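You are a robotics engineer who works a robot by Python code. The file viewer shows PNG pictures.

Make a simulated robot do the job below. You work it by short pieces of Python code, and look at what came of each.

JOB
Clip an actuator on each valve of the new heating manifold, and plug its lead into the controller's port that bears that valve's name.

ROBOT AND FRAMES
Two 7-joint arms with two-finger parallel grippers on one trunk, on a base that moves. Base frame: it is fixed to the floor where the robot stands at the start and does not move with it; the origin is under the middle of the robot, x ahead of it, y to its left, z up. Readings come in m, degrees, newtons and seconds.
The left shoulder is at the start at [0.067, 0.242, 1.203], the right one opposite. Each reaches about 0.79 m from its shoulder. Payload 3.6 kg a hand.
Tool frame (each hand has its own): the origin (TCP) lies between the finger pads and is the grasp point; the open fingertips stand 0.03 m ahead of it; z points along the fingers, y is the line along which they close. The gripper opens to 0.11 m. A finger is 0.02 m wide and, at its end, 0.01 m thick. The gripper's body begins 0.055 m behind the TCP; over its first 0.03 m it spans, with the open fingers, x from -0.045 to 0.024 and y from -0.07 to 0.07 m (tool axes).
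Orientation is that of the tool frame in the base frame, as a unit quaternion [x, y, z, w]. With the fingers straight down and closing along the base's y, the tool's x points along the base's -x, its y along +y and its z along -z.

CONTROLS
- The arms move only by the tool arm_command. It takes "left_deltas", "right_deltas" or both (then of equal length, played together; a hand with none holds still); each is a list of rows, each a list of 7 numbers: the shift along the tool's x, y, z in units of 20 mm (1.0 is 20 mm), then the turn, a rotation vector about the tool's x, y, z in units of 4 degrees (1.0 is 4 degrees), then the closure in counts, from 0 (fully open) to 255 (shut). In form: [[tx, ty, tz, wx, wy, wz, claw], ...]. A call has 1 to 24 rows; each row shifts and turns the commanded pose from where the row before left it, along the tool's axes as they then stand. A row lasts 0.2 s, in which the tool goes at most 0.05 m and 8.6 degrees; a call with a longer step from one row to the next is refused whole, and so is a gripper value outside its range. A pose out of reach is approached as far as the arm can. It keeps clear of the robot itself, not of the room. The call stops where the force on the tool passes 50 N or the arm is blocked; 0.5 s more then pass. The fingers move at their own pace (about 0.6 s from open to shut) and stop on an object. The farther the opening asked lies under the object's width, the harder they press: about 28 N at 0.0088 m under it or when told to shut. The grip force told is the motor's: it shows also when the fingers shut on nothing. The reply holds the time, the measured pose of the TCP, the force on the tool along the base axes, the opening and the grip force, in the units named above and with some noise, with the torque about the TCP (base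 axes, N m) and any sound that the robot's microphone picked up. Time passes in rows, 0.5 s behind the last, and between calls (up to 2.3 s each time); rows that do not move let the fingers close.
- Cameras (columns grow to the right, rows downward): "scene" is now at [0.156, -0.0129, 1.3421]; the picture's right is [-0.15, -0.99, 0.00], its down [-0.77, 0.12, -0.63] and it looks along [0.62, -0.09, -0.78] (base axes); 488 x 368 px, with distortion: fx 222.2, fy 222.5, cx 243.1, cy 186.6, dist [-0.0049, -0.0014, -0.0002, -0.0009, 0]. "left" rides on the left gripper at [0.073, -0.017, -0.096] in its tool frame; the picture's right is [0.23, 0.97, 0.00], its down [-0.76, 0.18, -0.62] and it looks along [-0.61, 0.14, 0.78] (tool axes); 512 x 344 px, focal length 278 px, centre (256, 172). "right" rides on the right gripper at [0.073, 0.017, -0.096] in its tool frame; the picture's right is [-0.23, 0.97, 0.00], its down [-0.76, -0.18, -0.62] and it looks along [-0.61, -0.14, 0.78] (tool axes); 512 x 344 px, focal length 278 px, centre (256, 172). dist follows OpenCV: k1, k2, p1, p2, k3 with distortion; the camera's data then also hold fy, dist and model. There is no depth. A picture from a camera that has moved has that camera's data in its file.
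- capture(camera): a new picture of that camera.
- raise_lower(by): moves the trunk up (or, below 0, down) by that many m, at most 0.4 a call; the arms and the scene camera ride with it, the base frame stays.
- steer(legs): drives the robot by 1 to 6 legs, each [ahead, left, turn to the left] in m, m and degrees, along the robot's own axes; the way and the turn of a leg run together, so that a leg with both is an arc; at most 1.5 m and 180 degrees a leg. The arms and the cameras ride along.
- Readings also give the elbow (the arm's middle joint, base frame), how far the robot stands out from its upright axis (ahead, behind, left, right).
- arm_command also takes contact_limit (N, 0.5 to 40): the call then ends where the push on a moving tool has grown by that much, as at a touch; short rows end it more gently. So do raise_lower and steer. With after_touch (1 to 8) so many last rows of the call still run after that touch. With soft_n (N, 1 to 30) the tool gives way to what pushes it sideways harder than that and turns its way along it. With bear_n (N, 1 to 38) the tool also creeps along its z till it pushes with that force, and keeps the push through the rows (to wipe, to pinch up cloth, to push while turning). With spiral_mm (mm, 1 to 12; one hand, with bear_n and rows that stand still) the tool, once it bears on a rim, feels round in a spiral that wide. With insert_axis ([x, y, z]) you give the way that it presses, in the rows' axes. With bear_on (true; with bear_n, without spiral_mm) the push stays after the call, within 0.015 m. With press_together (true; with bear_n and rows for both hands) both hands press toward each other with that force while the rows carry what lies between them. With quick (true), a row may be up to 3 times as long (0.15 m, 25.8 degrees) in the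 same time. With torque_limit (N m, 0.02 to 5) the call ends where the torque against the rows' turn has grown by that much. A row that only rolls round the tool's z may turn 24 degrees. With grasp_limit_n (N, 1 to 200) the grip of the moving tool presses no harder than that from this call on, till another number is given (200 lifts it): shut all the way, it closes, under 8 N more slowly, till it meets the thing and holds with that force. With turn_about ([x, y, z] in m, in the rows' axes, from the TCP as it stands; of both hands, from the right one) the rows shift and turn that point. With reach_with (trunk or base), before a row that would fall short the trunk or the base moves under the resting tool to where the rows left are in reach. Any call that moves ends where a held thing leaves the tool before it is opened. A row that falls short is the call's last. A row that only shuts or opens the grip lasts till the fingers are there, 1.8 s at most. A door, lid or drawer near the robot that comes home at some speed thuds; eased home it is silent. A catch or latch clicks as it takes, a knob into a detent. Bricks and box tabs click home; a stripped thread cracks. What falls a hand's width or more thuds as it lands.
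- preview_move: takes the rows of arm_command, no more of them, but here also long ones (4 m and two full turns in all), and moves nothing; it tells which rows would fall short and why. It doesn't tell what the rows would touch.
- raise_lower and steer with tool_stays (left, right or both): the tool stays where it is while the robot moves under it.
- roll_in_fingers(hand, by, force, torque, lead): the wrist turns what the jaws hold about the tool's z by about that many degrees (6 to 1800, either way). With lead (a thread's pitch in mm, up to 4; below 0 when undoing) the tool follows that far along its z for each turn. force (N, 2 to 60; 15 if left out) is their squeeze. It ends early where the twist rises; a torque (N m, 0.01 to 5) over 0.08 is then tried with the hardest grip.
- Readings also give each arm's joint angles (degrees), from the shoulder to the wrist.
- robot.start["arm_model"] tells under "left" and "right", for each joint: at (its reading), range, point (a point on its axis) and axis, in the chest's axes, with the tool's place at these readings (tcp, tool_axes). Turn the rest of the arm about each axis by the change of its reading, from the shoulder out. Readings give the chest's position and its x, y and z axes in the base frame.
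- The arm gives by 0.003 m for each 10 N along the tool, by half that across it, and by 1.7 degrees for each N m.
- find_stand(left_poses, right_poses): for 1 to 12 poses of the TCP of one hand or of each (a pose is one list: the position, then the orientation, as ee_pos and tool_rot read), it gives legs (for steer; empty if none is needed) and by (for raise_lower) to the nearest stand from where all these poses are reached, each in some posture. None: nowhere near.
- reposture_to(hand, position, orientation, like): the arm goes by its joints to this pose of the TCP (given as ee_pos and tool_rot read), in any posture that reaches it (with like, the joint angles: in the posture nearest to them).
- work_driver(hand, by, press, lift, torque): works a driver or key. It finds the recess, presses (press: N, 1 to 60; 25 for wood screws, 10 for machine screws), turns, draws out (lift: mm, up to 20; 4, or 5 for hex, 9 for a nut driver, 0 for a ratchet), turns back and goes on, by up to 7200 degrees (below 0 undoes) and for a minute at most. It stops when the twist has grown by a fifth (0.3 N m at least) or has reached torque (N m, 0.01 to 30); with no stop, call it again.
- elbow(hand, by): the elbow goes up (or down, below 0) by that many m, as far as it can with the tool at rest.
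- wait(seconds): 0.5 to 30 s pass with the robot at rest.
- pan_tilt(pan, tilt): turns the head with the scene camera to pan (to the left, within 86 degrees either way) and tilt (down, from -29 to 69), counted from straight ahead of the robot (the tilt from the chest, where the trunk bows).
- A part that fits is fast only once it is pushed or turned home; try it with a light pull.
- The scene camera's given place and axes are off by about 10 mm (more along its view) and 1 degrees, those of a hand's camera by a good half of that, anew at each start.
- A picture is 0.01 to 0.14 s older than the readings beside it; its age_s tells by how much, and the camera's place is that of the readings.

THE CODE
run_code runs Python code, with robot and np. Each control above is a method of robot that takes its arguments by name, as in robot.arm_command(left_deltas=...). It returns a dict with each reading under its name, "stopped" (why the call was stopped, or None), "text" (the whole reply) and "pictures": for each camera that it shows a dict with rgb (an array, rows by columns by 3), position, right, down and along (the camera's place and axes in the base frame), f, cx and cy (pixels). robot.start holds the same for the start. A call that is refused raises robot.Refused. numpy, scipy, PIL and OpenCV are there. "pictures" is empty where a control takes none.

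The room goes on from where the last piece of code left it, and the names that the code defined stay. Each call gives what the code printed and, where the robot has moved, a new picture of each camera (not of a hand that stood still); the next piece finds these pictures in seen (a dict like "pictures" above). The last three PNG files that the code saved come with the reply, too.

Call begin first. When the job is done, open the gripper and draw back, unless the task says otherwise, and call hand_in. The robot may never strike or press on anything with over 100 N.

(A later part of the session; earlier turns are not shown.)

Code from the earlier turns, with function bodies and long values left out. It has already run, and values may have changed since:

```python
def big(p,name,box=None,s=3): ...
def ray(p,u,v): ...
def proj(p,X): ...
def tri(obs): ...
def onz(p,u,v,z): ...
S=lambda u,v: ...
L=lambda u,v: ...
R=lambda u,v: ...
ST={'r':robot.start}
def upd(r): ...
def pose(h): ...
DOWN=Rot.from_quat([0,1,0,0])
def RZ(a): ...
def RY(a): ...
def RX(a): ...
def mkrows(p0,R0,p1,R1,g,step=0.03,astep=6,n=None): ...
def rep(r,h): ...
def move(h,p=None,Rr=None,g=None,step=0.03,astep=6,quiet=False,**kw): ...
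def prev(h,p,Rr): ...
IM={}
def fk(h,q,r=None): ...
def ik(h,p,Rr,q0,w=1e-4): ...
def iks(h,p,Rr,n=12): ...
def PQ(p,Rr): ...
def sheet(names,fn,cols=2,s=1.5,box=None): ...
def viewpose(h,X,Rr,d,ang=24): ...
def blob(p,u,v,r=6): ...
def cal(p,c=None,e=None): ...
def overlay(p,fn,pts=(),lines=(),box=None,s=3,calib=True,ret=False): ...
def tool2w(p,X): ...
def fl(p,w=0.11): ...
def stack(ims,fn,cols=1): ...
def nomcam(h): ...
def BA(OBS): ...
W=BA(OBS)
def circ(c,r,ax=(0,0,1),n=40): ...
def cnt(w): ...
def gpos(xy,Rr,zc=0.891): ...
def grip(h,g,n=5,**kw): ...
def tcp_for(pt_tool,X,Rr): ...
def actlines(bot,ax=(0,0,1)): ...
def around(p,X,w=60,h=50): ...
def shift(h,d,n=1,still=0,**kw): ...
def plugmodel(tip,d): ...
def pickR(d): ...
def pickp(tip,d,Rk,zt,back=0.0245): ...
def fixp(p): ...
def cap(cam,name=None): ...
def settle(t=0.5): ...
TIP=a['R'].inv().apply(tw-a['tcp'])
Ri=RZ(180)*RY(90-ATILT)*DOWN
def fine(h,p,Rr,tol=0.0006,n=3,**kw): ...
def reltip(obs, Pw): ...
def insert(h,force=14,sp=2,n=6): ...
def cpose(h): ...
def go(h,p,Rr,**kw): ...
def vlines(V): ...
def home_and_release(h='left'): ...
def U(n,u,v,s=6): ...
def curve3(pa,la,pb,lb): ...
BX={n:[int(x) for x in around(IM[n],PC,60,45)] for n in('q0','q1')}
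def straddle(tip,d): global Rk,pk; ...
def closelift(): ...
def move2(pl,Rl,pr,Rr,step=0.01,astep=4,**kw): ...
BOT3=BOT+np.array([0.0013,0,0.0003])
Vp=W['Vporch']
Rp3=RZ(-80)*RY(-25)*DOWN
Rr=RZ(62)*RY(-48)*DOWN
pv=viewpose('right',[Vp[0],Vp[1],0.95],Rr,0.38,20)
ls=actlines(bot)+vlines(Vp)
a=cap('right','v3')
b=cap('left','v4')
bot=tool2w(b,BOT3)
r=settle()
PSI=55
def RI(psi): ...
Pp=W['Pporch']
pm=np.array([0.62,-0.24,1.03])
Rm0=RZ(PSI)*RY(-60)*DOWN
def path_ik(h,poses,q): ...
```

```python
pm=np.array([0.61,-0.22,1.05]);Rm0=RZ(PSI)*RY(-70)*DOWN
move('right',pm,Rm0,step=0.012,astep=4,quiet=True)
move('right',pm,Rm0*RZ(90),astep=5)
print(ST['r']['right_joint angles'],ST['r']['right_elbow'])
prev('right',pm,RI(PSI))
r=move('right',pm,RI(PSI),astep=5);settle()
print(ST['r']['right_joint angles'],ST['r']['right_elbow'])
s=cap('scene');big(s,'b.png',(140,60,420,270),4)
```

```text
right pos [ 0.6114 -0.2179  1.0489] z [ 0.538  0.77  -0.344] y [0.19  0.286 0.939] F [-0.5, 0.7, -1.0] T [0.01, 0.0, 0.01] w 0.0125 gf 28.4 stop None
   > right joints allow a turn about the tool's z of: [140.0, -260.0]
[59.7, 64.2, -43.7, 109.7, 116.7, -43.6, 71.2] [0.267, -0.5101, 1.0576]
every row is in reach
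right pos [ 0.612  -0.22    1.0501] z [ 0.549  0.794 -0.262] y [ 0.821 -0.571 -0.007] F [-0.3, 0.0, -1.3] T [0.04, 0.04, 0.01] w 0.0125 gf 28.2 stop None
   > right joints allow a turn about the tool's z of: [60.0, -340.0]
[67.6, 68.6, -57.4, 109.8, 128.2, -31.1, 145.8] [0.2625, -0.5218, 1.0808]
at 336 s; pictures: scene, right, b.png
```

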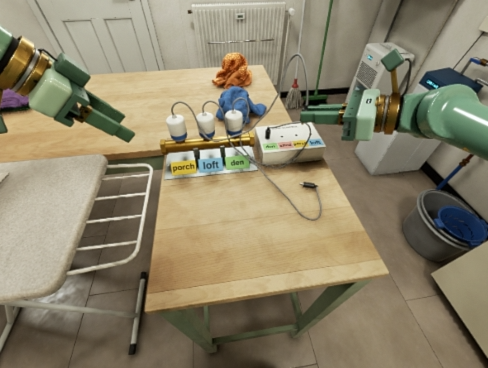

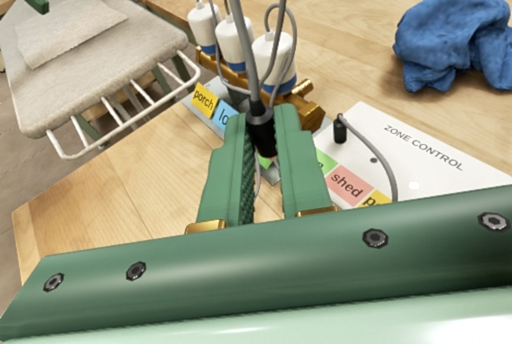

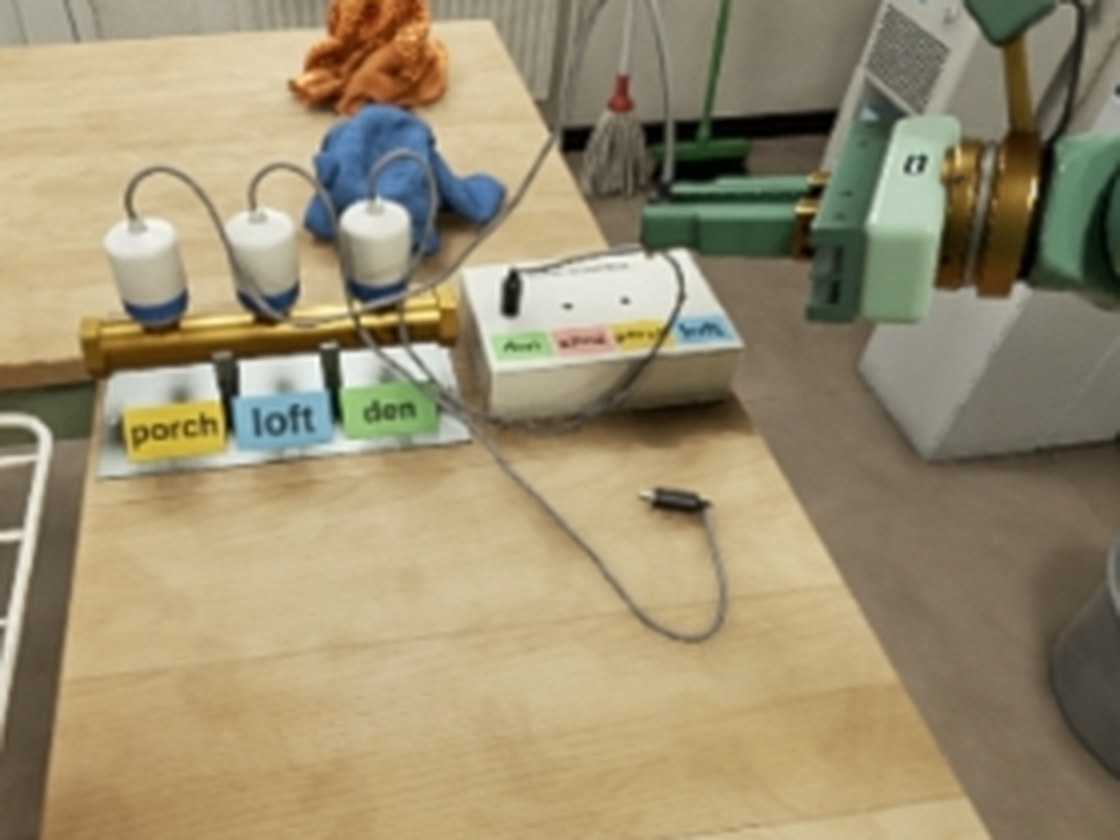

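```python
Rq=RI(PSI)
move('right',tcp_for(TIP,Pp+[0,-0.01,0.105],Rq),Rq,step=0.012,quiet=True)
move('right',tcp_for(TIP,Pp+[0,0,0.04],Rq),Rq,step=0.008,contact_limit=4,quiet=True)
go('right',tcp_for(TIP,Pp+[0,0,0.011],Rq),Rq,step=0.006)
print(ST['r']['right_joint angles'],ST['r']['right_elbow'])
Rl=RZ(-52)*RY(-42)*DOWN;pl=viewpose('left',Pp,Rl,0.33,27);print(pl)
prev('left',pl,Rl)
move('left',[0.55,0.05,1.06],Rl,g=0,quiet=True)
move('left',pl,Rl);settle()
def look(Pw,ww=36):
    global BX
    a=cap('right','i1');b=cap('left','i2')
    BX={n:[int(x) for x in around(IM[n],Pw+[0,0,0.008],ww,ww)] for n in('i1','i2')};print(BX)
    stack([overlay(IM[n],None,box=BX[n],s=360/ww) if False else overlay(IM[n],None,box=BX[n],s=360/ww,ret=True) for n in('i1','i2')],'a.png',2)
look(Pp,30)
```

```text
right pos [ 0.7165 -0.2594  0.951 ] z [ 0.549  0.795 -0.258] y [ 0.823 -0.568 -0.001] F [0.3, 0.6, 0.4] T [0.05, 0.01, -0.02] w 0.0124 gf 27.9 stop None
[61.8, 47.2, -49.5, 70.2, 144.3, -50.8, 119.7] [0.3297, -0.4536, 1.0132]
[ 0.6146 -0.0896  1.0053]
every row is in reach
left pos [ 0.616  -0.0894  1.0041] z [ 0.408 -0.518 -0.752] y [0.787 0.617 0.003] F [-0.4, -0.3, 0.2] T [-0.01, 0.0, -0.01] w 0.1098 gf 0.1 stop None
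   > left joints allow a turn about the tool's z of: [220.0, -130.0]
{'i1': [242, 133, 302, 193], 'i2': [207, 93, 267, 153]}
at 347 s; pictures: scene, right, left, a.png
```

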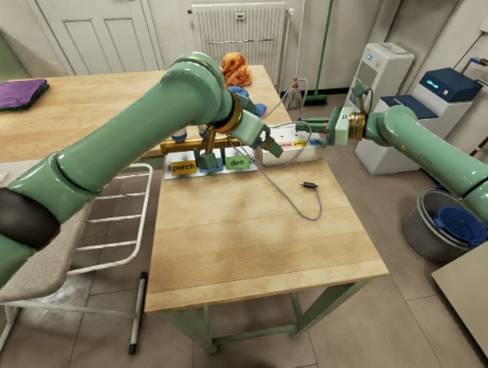

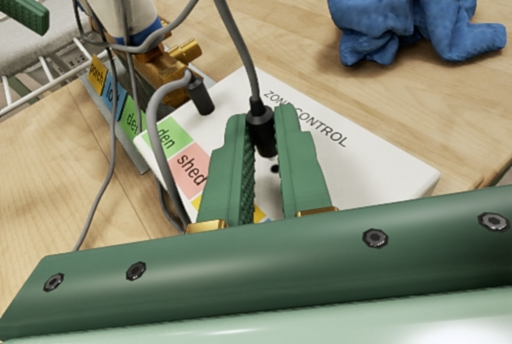

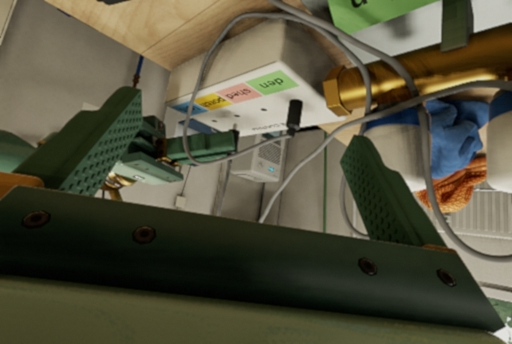

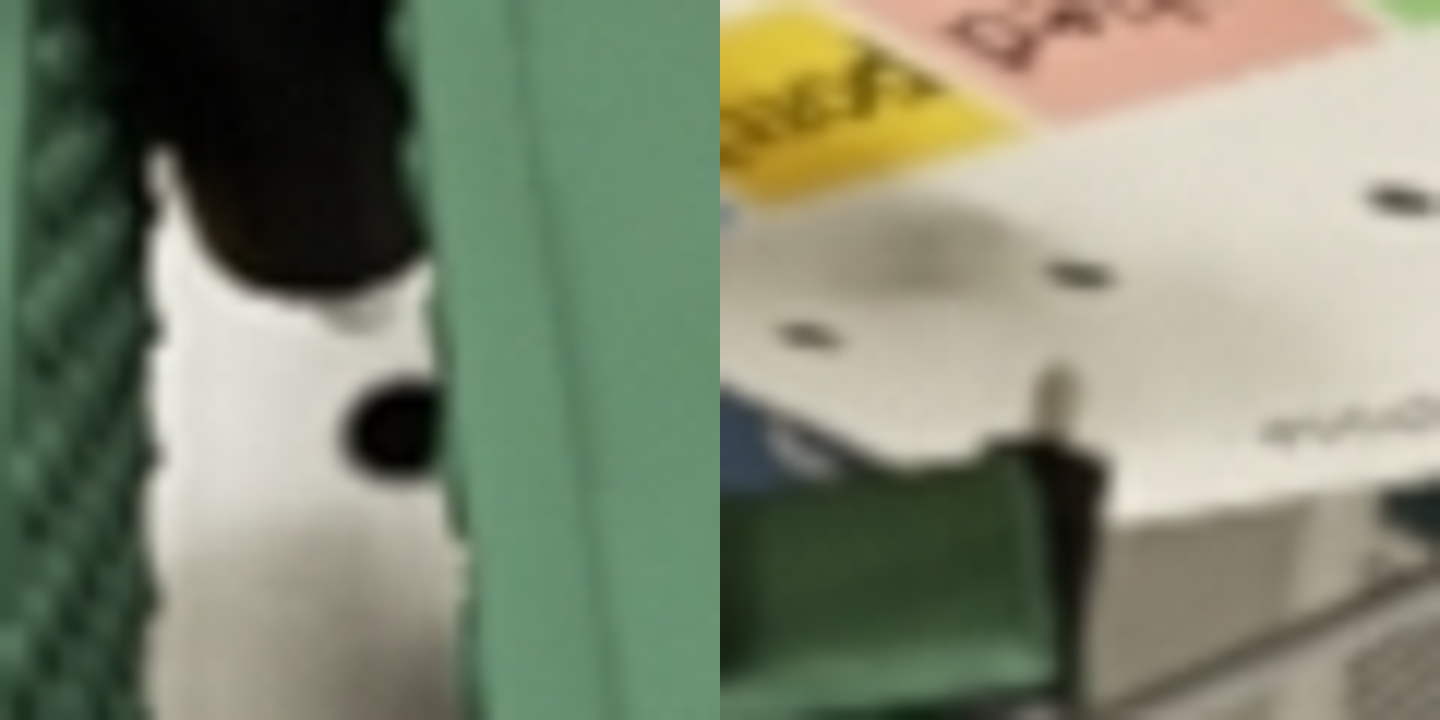

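```python
def px(n,u,v,s=12):return (BX[n][0]+u/s,BX[n][1]+v/s)
off,e=reltip([(IM['i1'],px('i1',406,430),px('i1',358,324)),(IM['i2'],px('i2',360,274),px('i2',340,364))],Pp);print(off,e)
r=shift('right',[-off[0],-off[1],0.004-off[2]],3,still=3)
look(Pp,30)
```

```text
[-0.0008  0.0002  0.0096] [[0.0, -0.2], [-0.1, -0.1]]
right pos [ 0.7199 -0.2599  0.9455] z [ 0.548  0.796 -0.256] y [ 0.824 -0.567 -0.   ] F [0.7, -0.4, 0.1] T [-0.02, -0.01, -0.01] w 0.0124 gf 27.9 stop None
   > right joints allow a turn about the tool's z of: [60.0, -310.0]
{'i1': [237, 128, 297, 188], 'i2': [207, 92, 267, 152]}
at 348 s; pictures: scene, right, a.png
```

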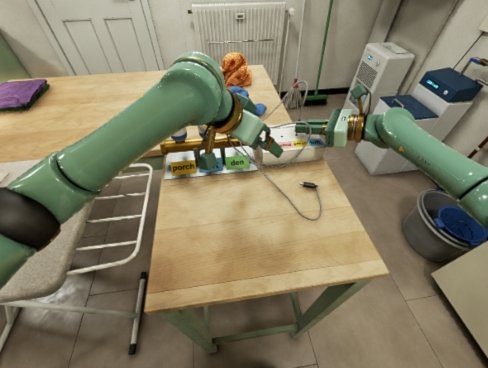

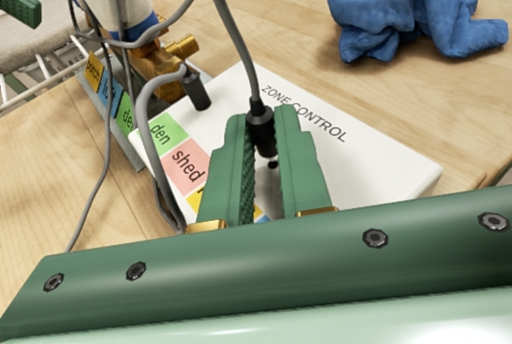

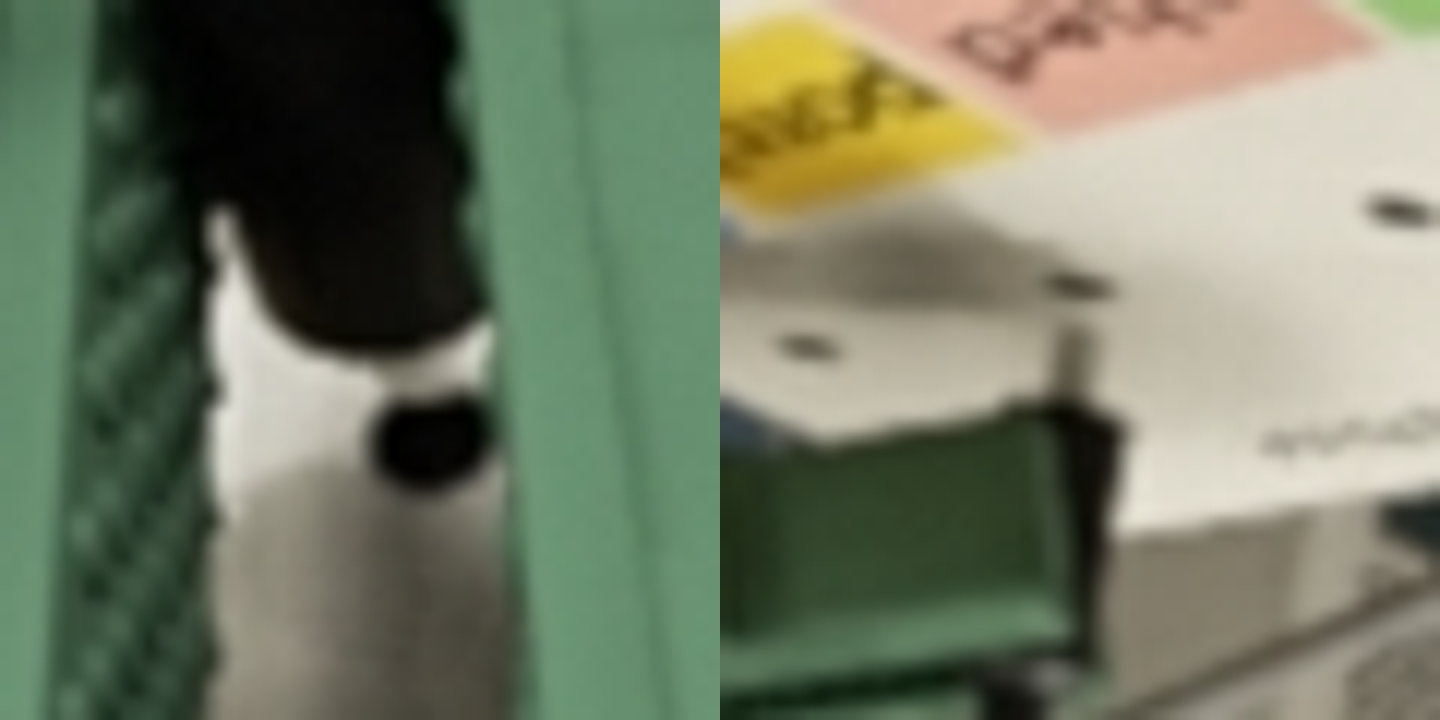

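```python
z0=pose('right')[0][2]
r=shift('right',[0,0,-0.017],20,contact_limit=10);print('sank',z0-pose('right')[0][2])
look(Pp,30)
```

```text
right pos [ 0.7184 -0.2597  0.942 ] z [ 0.548  0.795 -0.258] y [ 0.823 -0.567  0.   ] F [-0.5, -0.2, -0.4] T [-0.05, 0.01, 0.0] w 0.0124 gf 28.1 stop stopped in row 8 (right hand): the force on the tool changed by as much as was asked; the commanded pose now lies on the row's line, as far along as the tool got
   > right joints allow a turn about the tool's z of: [60.0, -310.0]
   > stopped in row 8 (right hand): the force on the tool changed by as much as was asked; the commanded pose now lies on the row's line, as far along as the tool got
sank 0.0035000000000000586
{'i1': [236, 127, 296, 187], 'i2': [207, 92, 267, 152]}
at 351 s; pictures: scene, right, a.png
```

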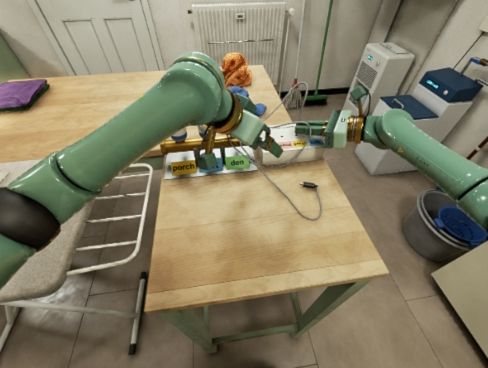

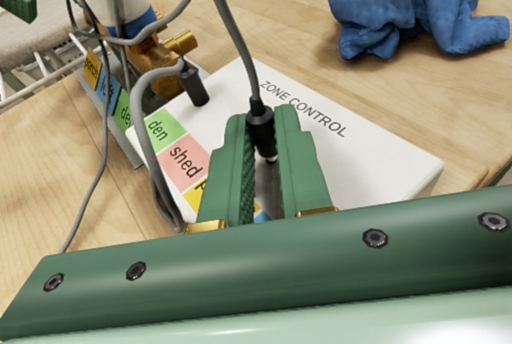

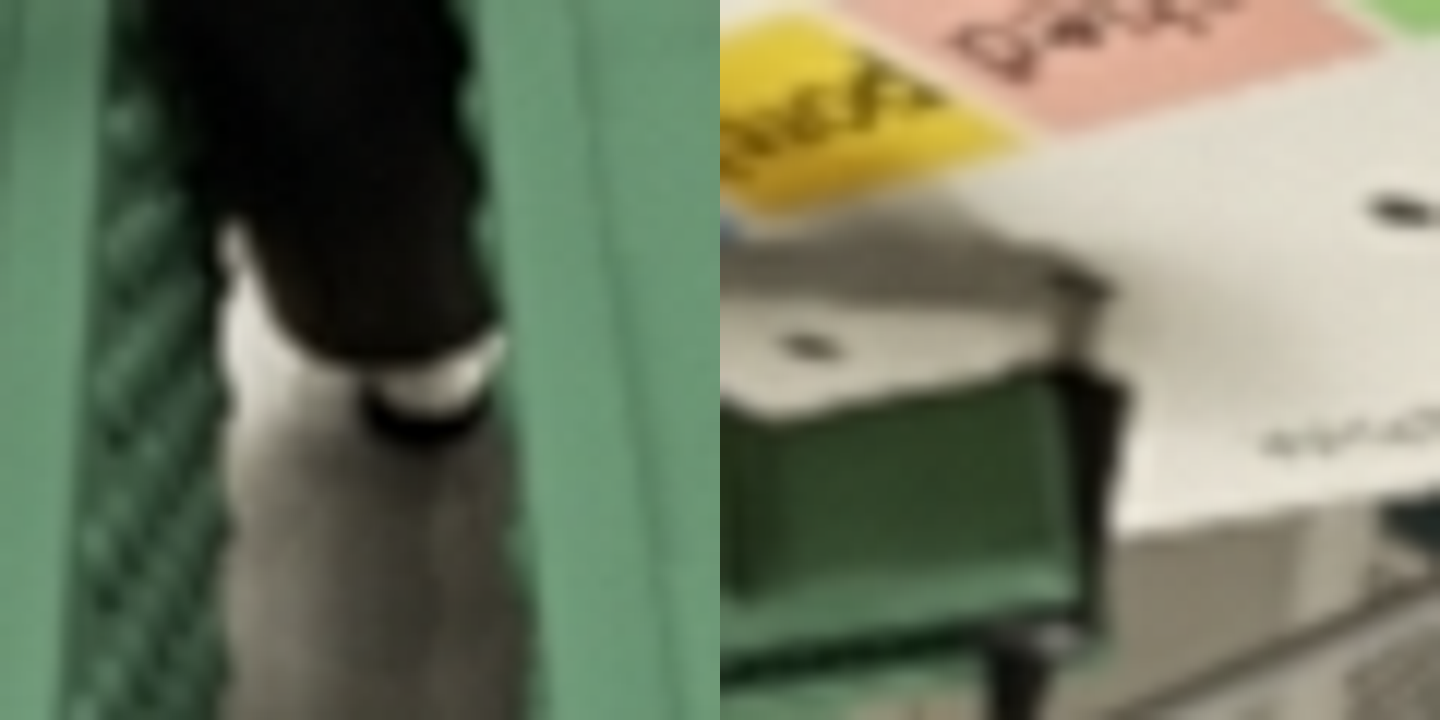

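```python
r=insert('right')
look(Pp,45)
```

```text
right pos [ 0.7164 -0.2615  0.9301] z [ 0.552  0.809 -0.203] y [ 0.826 -0.564 -0.001] F [-0.7, 0.4, 0.5] T [0.03, 0.06, 0.02] w 0.0124 gf 28.6 stop stopped in row 6 (right hand): it sank and bears again, or is held from two sides; the commanded pose is now the measured one
   > right joints allow a turn about the tool's z of: [70.0, -310.0]
   > the right tool went since the first touch: [-0.0007, -0.0011, -0.0078]
   > heard: snap
   > stopped in row 6 (right hand): it sank and bears again, or is held from two sides; the commanded pose is now the measured one
moved [-0.002  -0.0018 -0.0119]
{'i1': [217, 96, 307, 186], 'i2': [192, 77, 282, 167]}
at 354 s; pictures: scene, right, a.png
```

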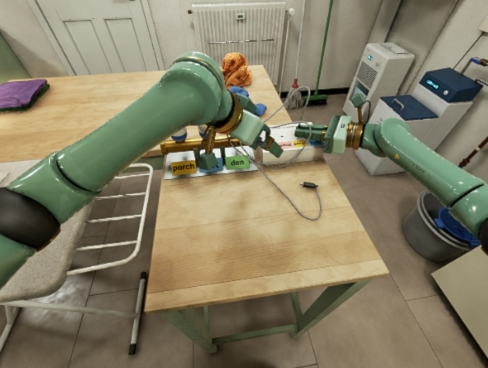

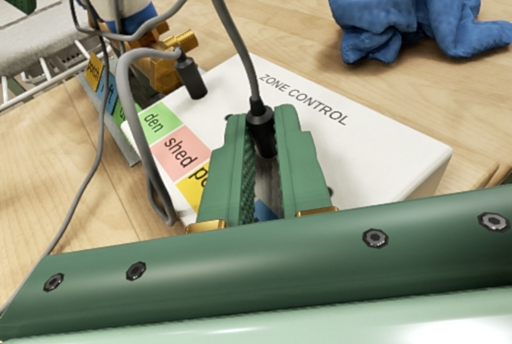

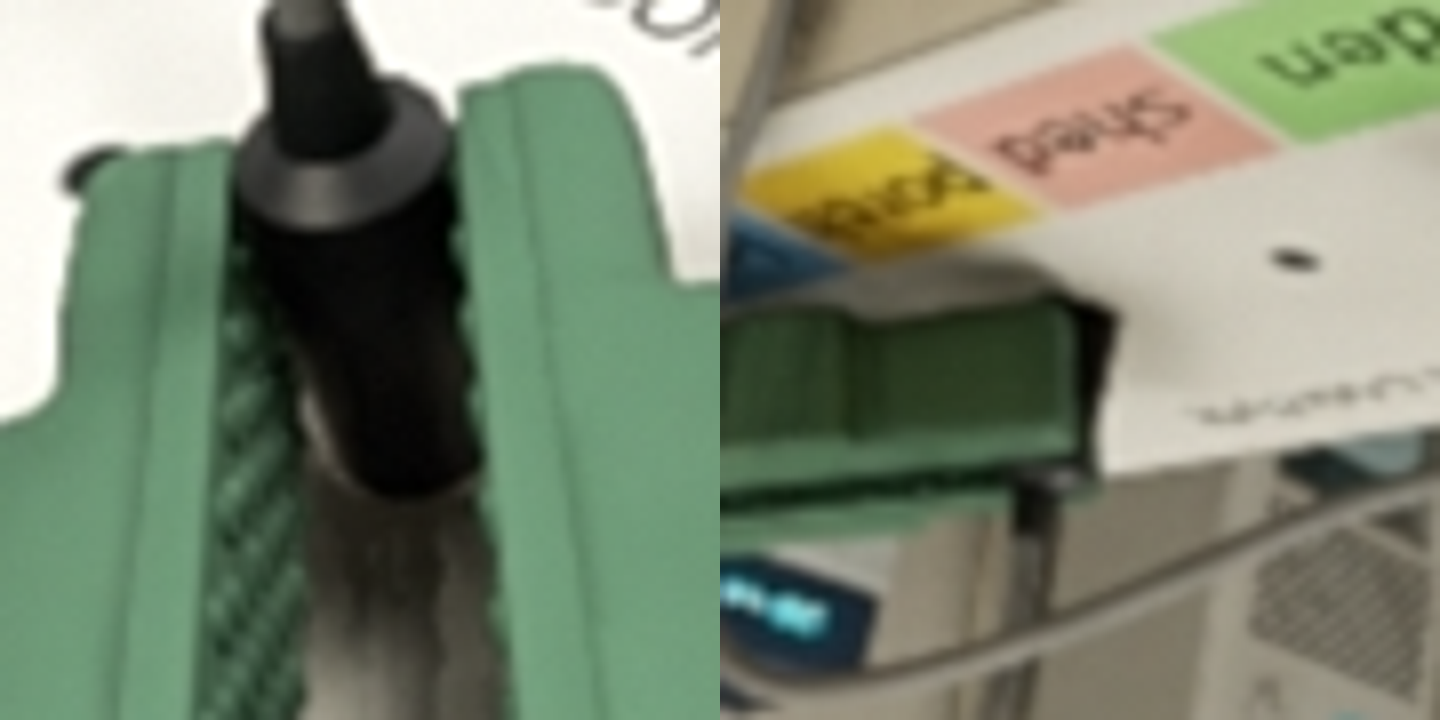

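```python
def plug_release(psi):
    z0=pose('right')[0][2]
    r=shift('right',[0,0,0.005],10,contact_limit=3.5)
    print('rose',pose('right')[0][2]-z0)
    if r['stopped'] and pose('right')[0][2]-z0<0.001:
        grip('right',cnt(0.026),4)
        u=RZ(psi).apply([-1,0,0])
        r=shift('right',u*0.045+[0,0,0.008],9,contact_limit=4);return True
    print('NOT HELD');return False
if plug_release(PSI):
    look(Pp+[0,0,0.005],45)
    move('left',[0.55,0.06,1.07],step=0.015,quiet=True)
    shift('right',RZ(PSI).apply([-0.04,0,0])+[0,0,0.03],5)
s=cap('scene');big(s,'b.png',(140,60,420,270),4)
```

```text
right pos [ 0.7165 -0.2615  0.9302] z [ 0.55   0.809 -0.208] y [ 0.827 -0.562 -0.002] F [-1.7, 0.6, -2.3] T [-0.04, 0.08, 0.07] w 0.0124 gf 27.9 stop stopped in row 6 (right hand): the force on the tool changed by as much as was asked; the commanded pose now lies on the row's line, as far along as the tool got
   > right joints allow a turn about the tool's z of: [70.0, -310.0]
   > stopped in row 6 (right hand): the force on the tool changed by as much as was asked; the commanded pose now lies on the row's line, as far along as the tool got
rose 9.999999999998899e-05
right pos [ 0.7165 -0.2599  0.9316] z [ 0.552  0.807 -0.209] y [ 0.825 -0.565 -0.002] F [0.1, -0.2, -0.1] T [0.02, 0.0, 0.0] w 0.0268 gf 0.2 stop None
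   > right joints allow a turn about the tool's z of: [70.0, -310.0]
right pos [ 0.6909 -0.2973  0.9402] z [ 0.554  0.806 -0.207] y [ 0.824 -0.567 -0.002] F [0.5, 0.3, -0.4] T [-0.01, 0.01, 0.0] w 0.0268 gf 0.1 stop None
   > right joints allow a turn about the tool's z of: [60.0, -310.0]
{'i1': [218, 51, 308, 141], 'i2': [191, 81, 281, 171]}
right pos [ 0.6677 -0.331   0.9692] z [ 0.552  0.807 -0.209] y [ 0.825 -0.565 -0.002] F [0.2, -0.3, -0.4] T [0.02, 0.0, -0.02] w 0.0268 gf 0.1 stop None
   > right joints allow a turn about the tool's z of: [60.0, -330.0]
at 364 s; pictures: scene, right, left, a.png, b.png
```

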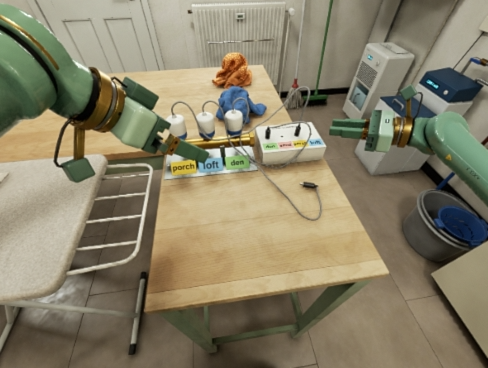

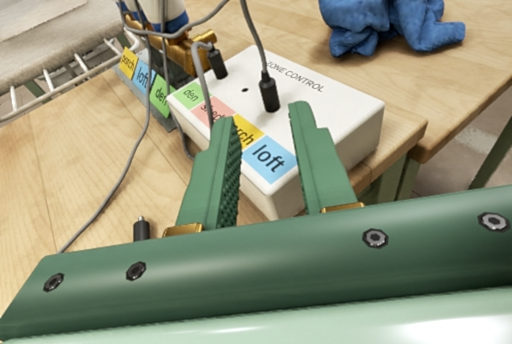

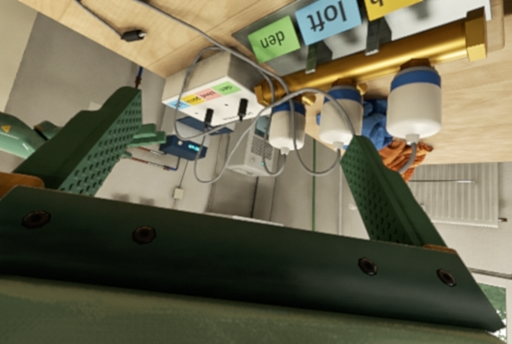

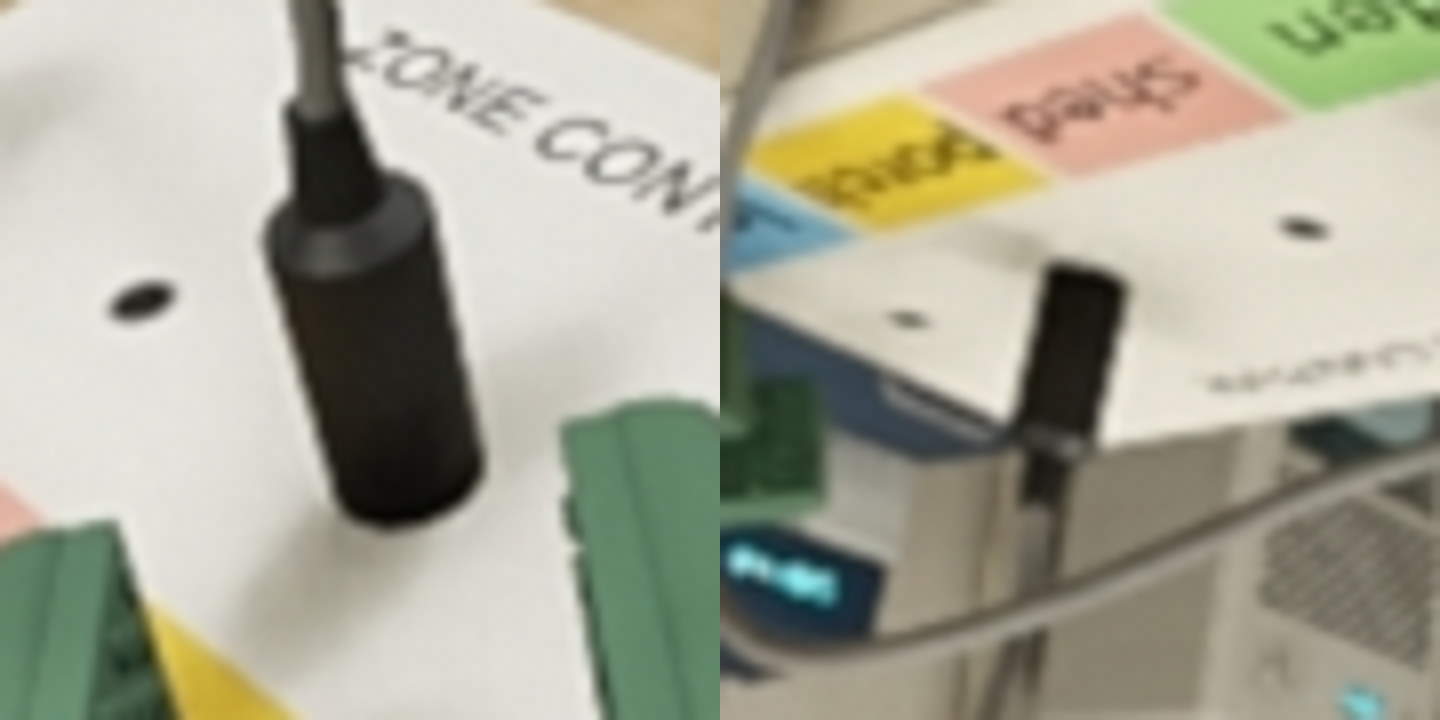

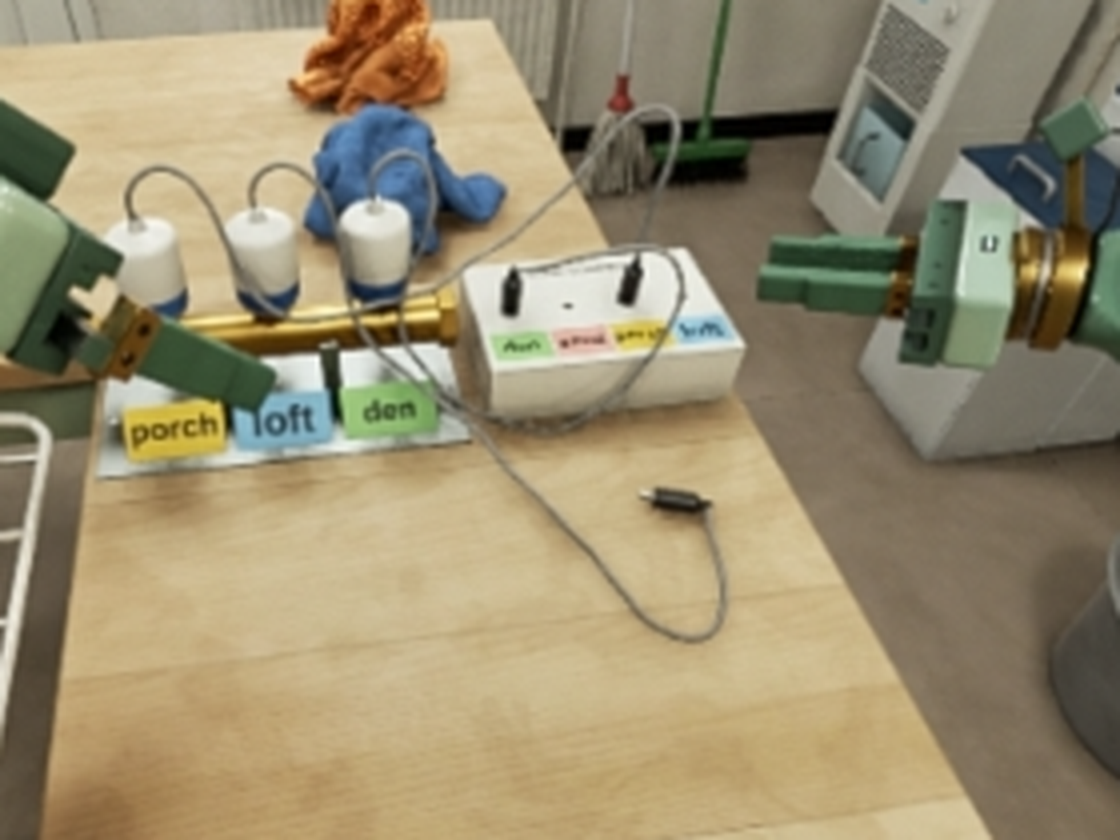

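```python
pm=np.array([0.56,-0.30,1.06])
move('right',pm,step=0.02,quiet=True)
move('right',pm,Rm0*RZ(90),astep=6,quiet=True)
move('right',[0.55,-0.27,1.05],RZ(60)*RY(-15)*DOWN,astep=6);settle()
print(ST['r']['right_joint angles'])
a=cap('right','p4')
PC=np.array([0.588,-0.222,0.8667])
for i,(yaw,t,d) in enumerate([(0,15,0.22),(75,15,0.21)]):
    Rr=RZ(yaw)*RY(-t)*DOWN;pv=viewpose('right',PC,Rr,d,18);print(pv)
    move('right',pv,Rr,quiet=True);settle();cap('right','q%d'%i)
BX={n:[int(x) for x in around(IM[n],PC,60,45)] for n in('q0','q1')};print(BX)
stack([overlay(IM[n],None,box=BX[n],s=8,ret=True) for n in('q0','q1')],'a.png',1)
```

```text
right pos [ 0.5514 -0.2697  1.0495] z [ 0.127  0.227 -0.965] y [-0.869  0.495  0.002] F [-1.1, -0.2, -0.2] T [0.0, 0.06, -0.01] w 0.0268 gf 0.0 stop None
   > right joints allow a turn about the tool's z of: [150.0, -230.0]
[77.9, 51.3, -41.4, 106.5, 139.7, -137.9, 41.2]
[ 0.5635 -0.222   0.9774]
[ 0.5831 -0.2404  0.969 ]
{'q0': [199, 22, 319, 112], 'q1': [205, 20, 325, 110]}
at 380 s; pictures: scene, right, a.png
```

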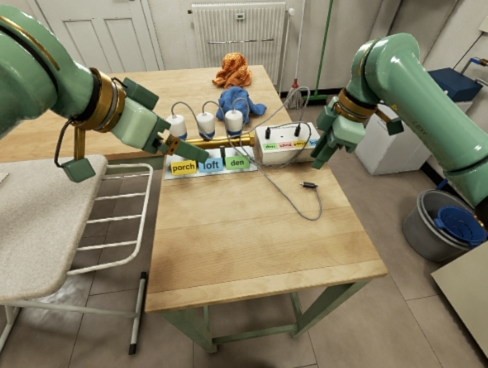

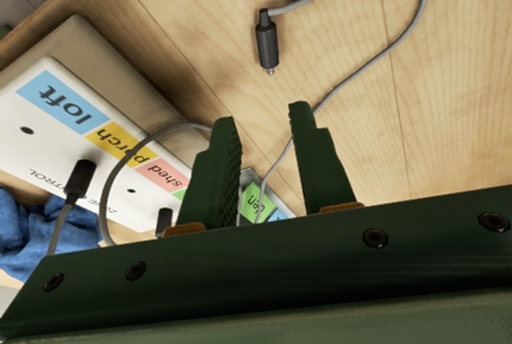

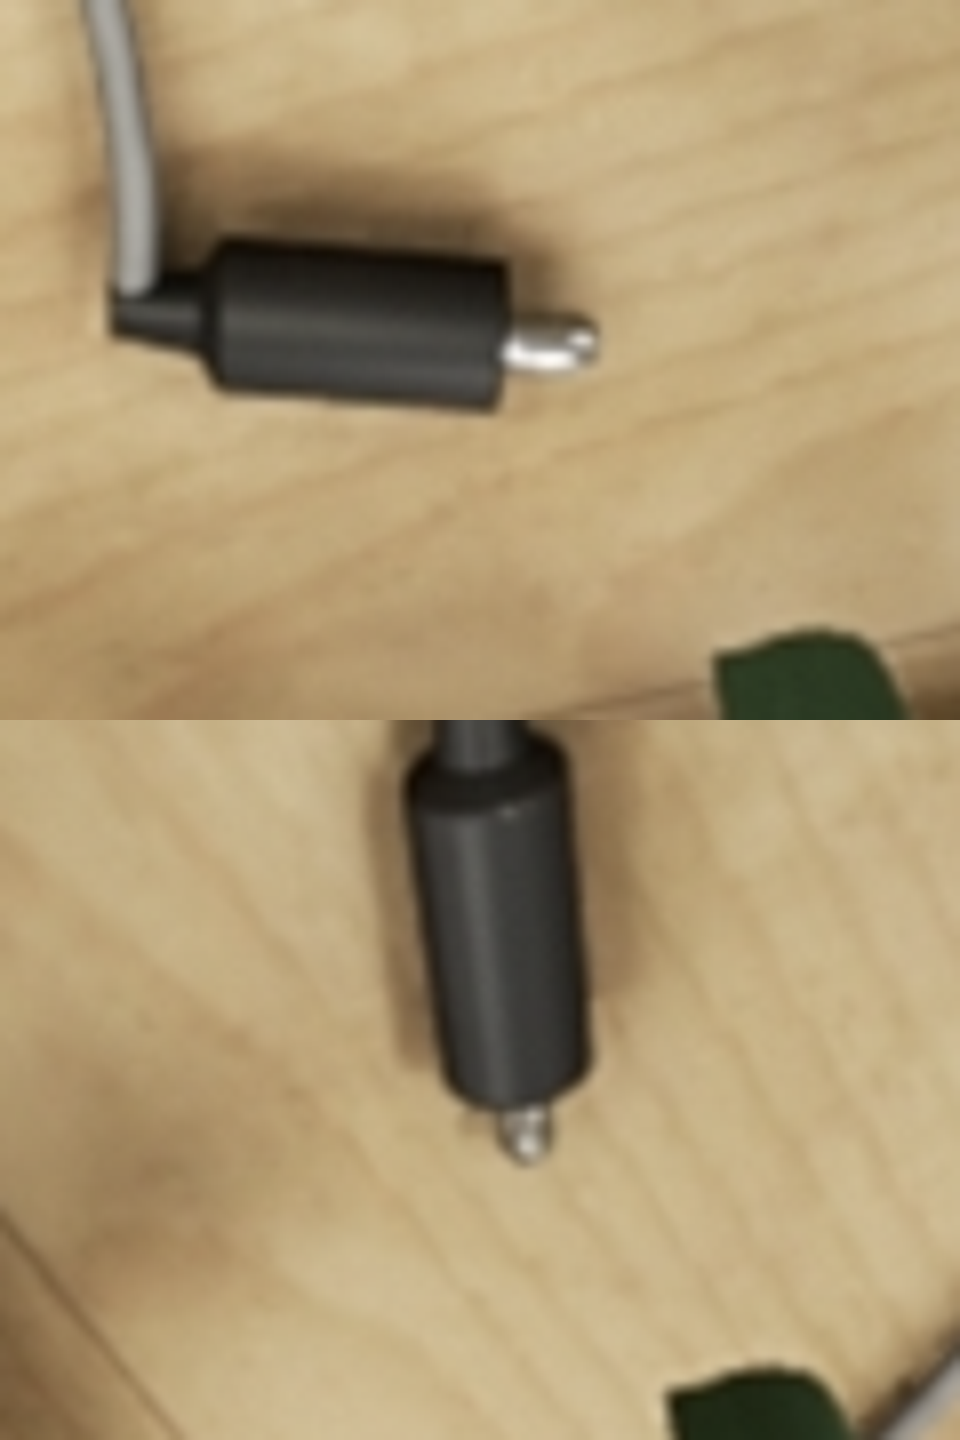

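```python
t_=tri([U('q0',598,343,8),U('q1',526,438,8)]);print(t_)
ta=onz(*U('q0',598,343,8),0.8667);ra=onz(*U('q0',112,307,8),0.8667);tb=onz(*U('q1',526,438,8),0.8667);rb=onz(*U('q1',487,55,8),0.8667)
print(ta,ra,tb,rb,[np.degrees(np.arctan2(*(x[1::-1]))) for x in(ta-ra,tb-rb)])
d=(ta-ra)/np.linalg.norm(ta-ra)+(tb-rb)/np.linalg.norm(tb-rb);d/=np.linalg.norm(d)
tip=np.array([*((t_[0]+ta+tb)[:2]/3),0.8667])
straddle(tip,d)
```

```text
(array([ 0.5892, -0.2116,  0.8643]), [[-0.6, -0.7], [-0.4, 0.9]])
[ 0.5884 -0.2112  0.8667] [ 0.5734 -0.253   0.8667] [ 0.5881 -0.2137  0.8667] [ 0.5761 -0.2459  0.8667] [np.float64(70.30924138911026), np.float64(69.63092020996739)]
right pos [ 0.5795 -0.2427  0.9175] z [ 0.084  0.246 -0.966] y [-0.94   0.341  0.004] F [-0.3, 0.2, 0.4] T [-0.03, 0.02, 0.02] w 0.0268 gf 0.0 stop None
right pos [ 0.5798 -0.241   0.9005] z [ 0.085  0.245 -0.966] y [-0.938  0.348  0.005] F [-0.8, -1.1, -0.5] T [0.01, -0.01, -0.01] w 0.0268 gf 0.2 stop None
right pos [ 0.5791 -0.2417  0.8913] z [ 0.085  0.245 -0.966] y [-0.938  0.348  0.005] F [0.1, 0.2, -0.2] T [0.03, 0.03, -0.03] w 0.0268 gf 0.0 stop stopped in row 10 (right hand): the force on the tool changed by as much as was asked; the commanded pose now lies on the row's line, as far along as the tool got
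   > right joints allow a turn about the tool's z of: [170.0, -200.0]
   > stopped in row 10 (right hand): the force on the tool changed by as much as was asked; the commanded pose now lies on the row's line, as far along as the tool got
lowest corner [ 0.5785 -0.2428  0.8594]
at 387 s; pictures: scene, right, b.png
```

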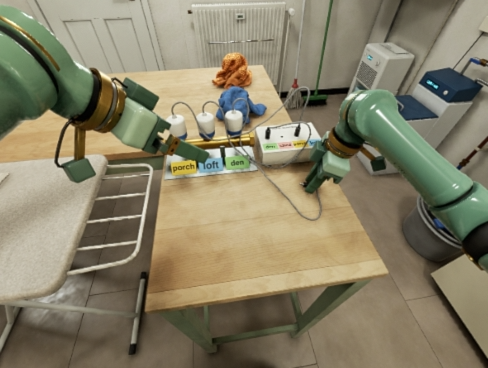

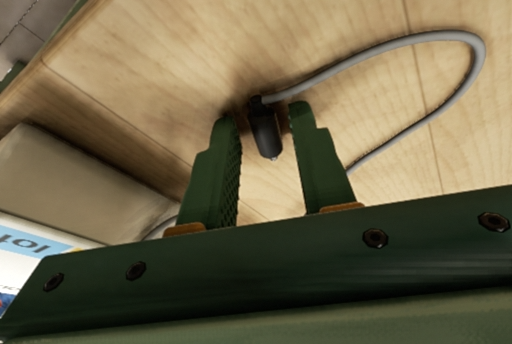

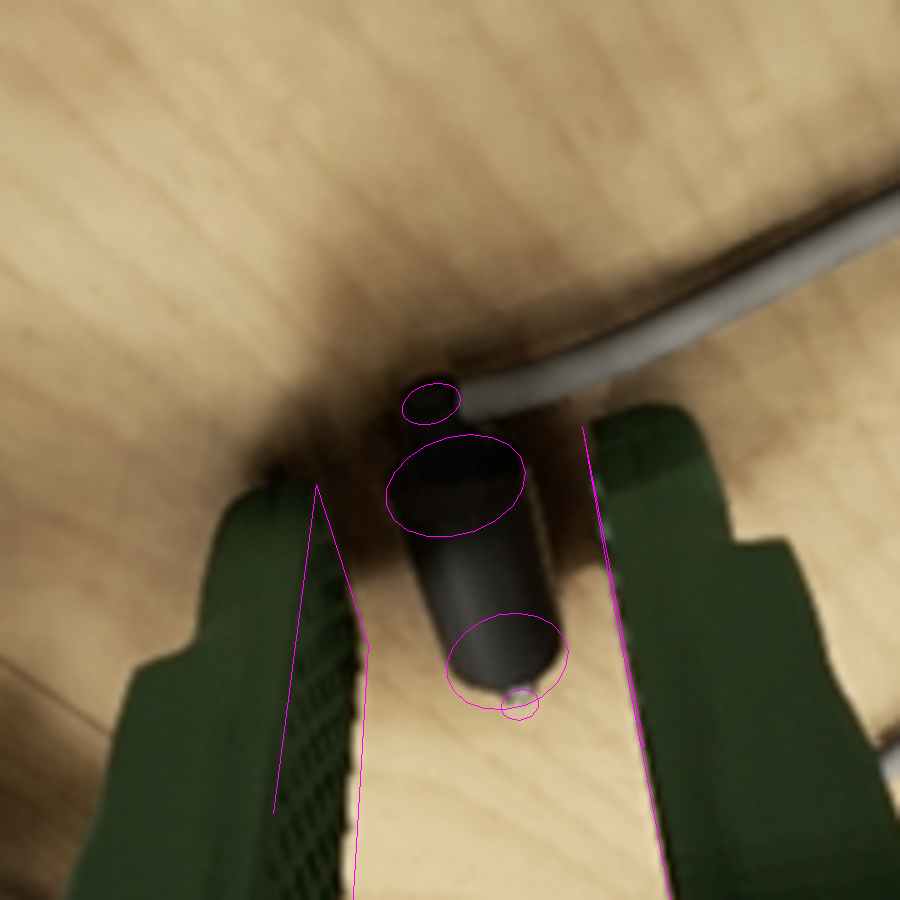

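```python
closelift()
if 0.011<ST['r']['right_width']<0.014:
    PSI=50
    move('left',[0.55,0.12,1.09],step=0.02,quiet=True)
    move('right',[0.57,-0.25,1.03],step=0.012,quiet=True)
    pm=np.array([0.59,-0.25,1.04]);Rm0=RZ(PSI)*RY(-70)*DOWN
    move('right',pm,Rm0,step=0.012,astep=4,quiet=True)
    move('right',pm,Rm0*RZ(90),astep=5)
    r=move('right',pm,RI(PSI),astep=5);settle()
    print(ST['r']['right_joint angles'],ST['r']['right_elbow'])
s=cap('scene');big(s,'b.png',(140,60,420,270),4)
```

```text
right pos [ 0.5789 -0.2416  0.8917] z [ 0.085  0.245 -0.966] y [-0.938  0.348  0.005] F [0.6, 0.7, -0.2] T [-0.05, 0.0, -0.01] w 0.0268 gf 0.0 stop None
   > right joints allow a turn about the tool's z of: [170.0, -200.0]
right pos [ 0.5779 -0.2413  0.8928] z [ 0.085  0.245 -0.966] y [-0.938  0.348  0.005] F [1.1, 0.4, 0.4] T [0.03, 0.01, -0.01] w 0.0127 gf 28.3 stop None
   > right joints allow a turn about the tool's z of: [170.0, -200.0]
right pos [ 0.579  -0.2415  0.9119] z [ 0.085  0.245 -0.966] y [-0.938  0.348  0.005] F [0.3, 1.0, 0.5] T [-0.02, -0.02, 0.03] w 0.0127 gf 27.4 stop None
   > right joints allow a turn about the tool's z of: [160.0, -200.0]
right pos [ 0.5912 -0.2503  1.0392] z [ 0.601  0.721 -0.345] y [0.22  0.265 0.939] F [0.8, 0.0, 0.3] T [0.04, 0.02, 0.01] w 0.0127 gf 27.9 stop None
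   > right joints allow a turn about the tool's z of: [90.0, -270.0]
right pos [ 0.5899 -0.2481  1.0404] z [ 0.623  0.739 -0.255] y [ 0.765 -0.644  0.   ] F [1.0, -0.5, 0.3] T [0.01, -0.01, 0.01] w 0.0127 gf 27.8 stop None
   > right joints allow a turn about the tool's z of: [60.0, -350.0]
[29.0, 46.3, -1.8, 115.7, 105.4, -63.5, 169.8] [0.231, -0.4651, 0.947]
at 407 s; pictures: scene, right, left, a.png, b.png
```

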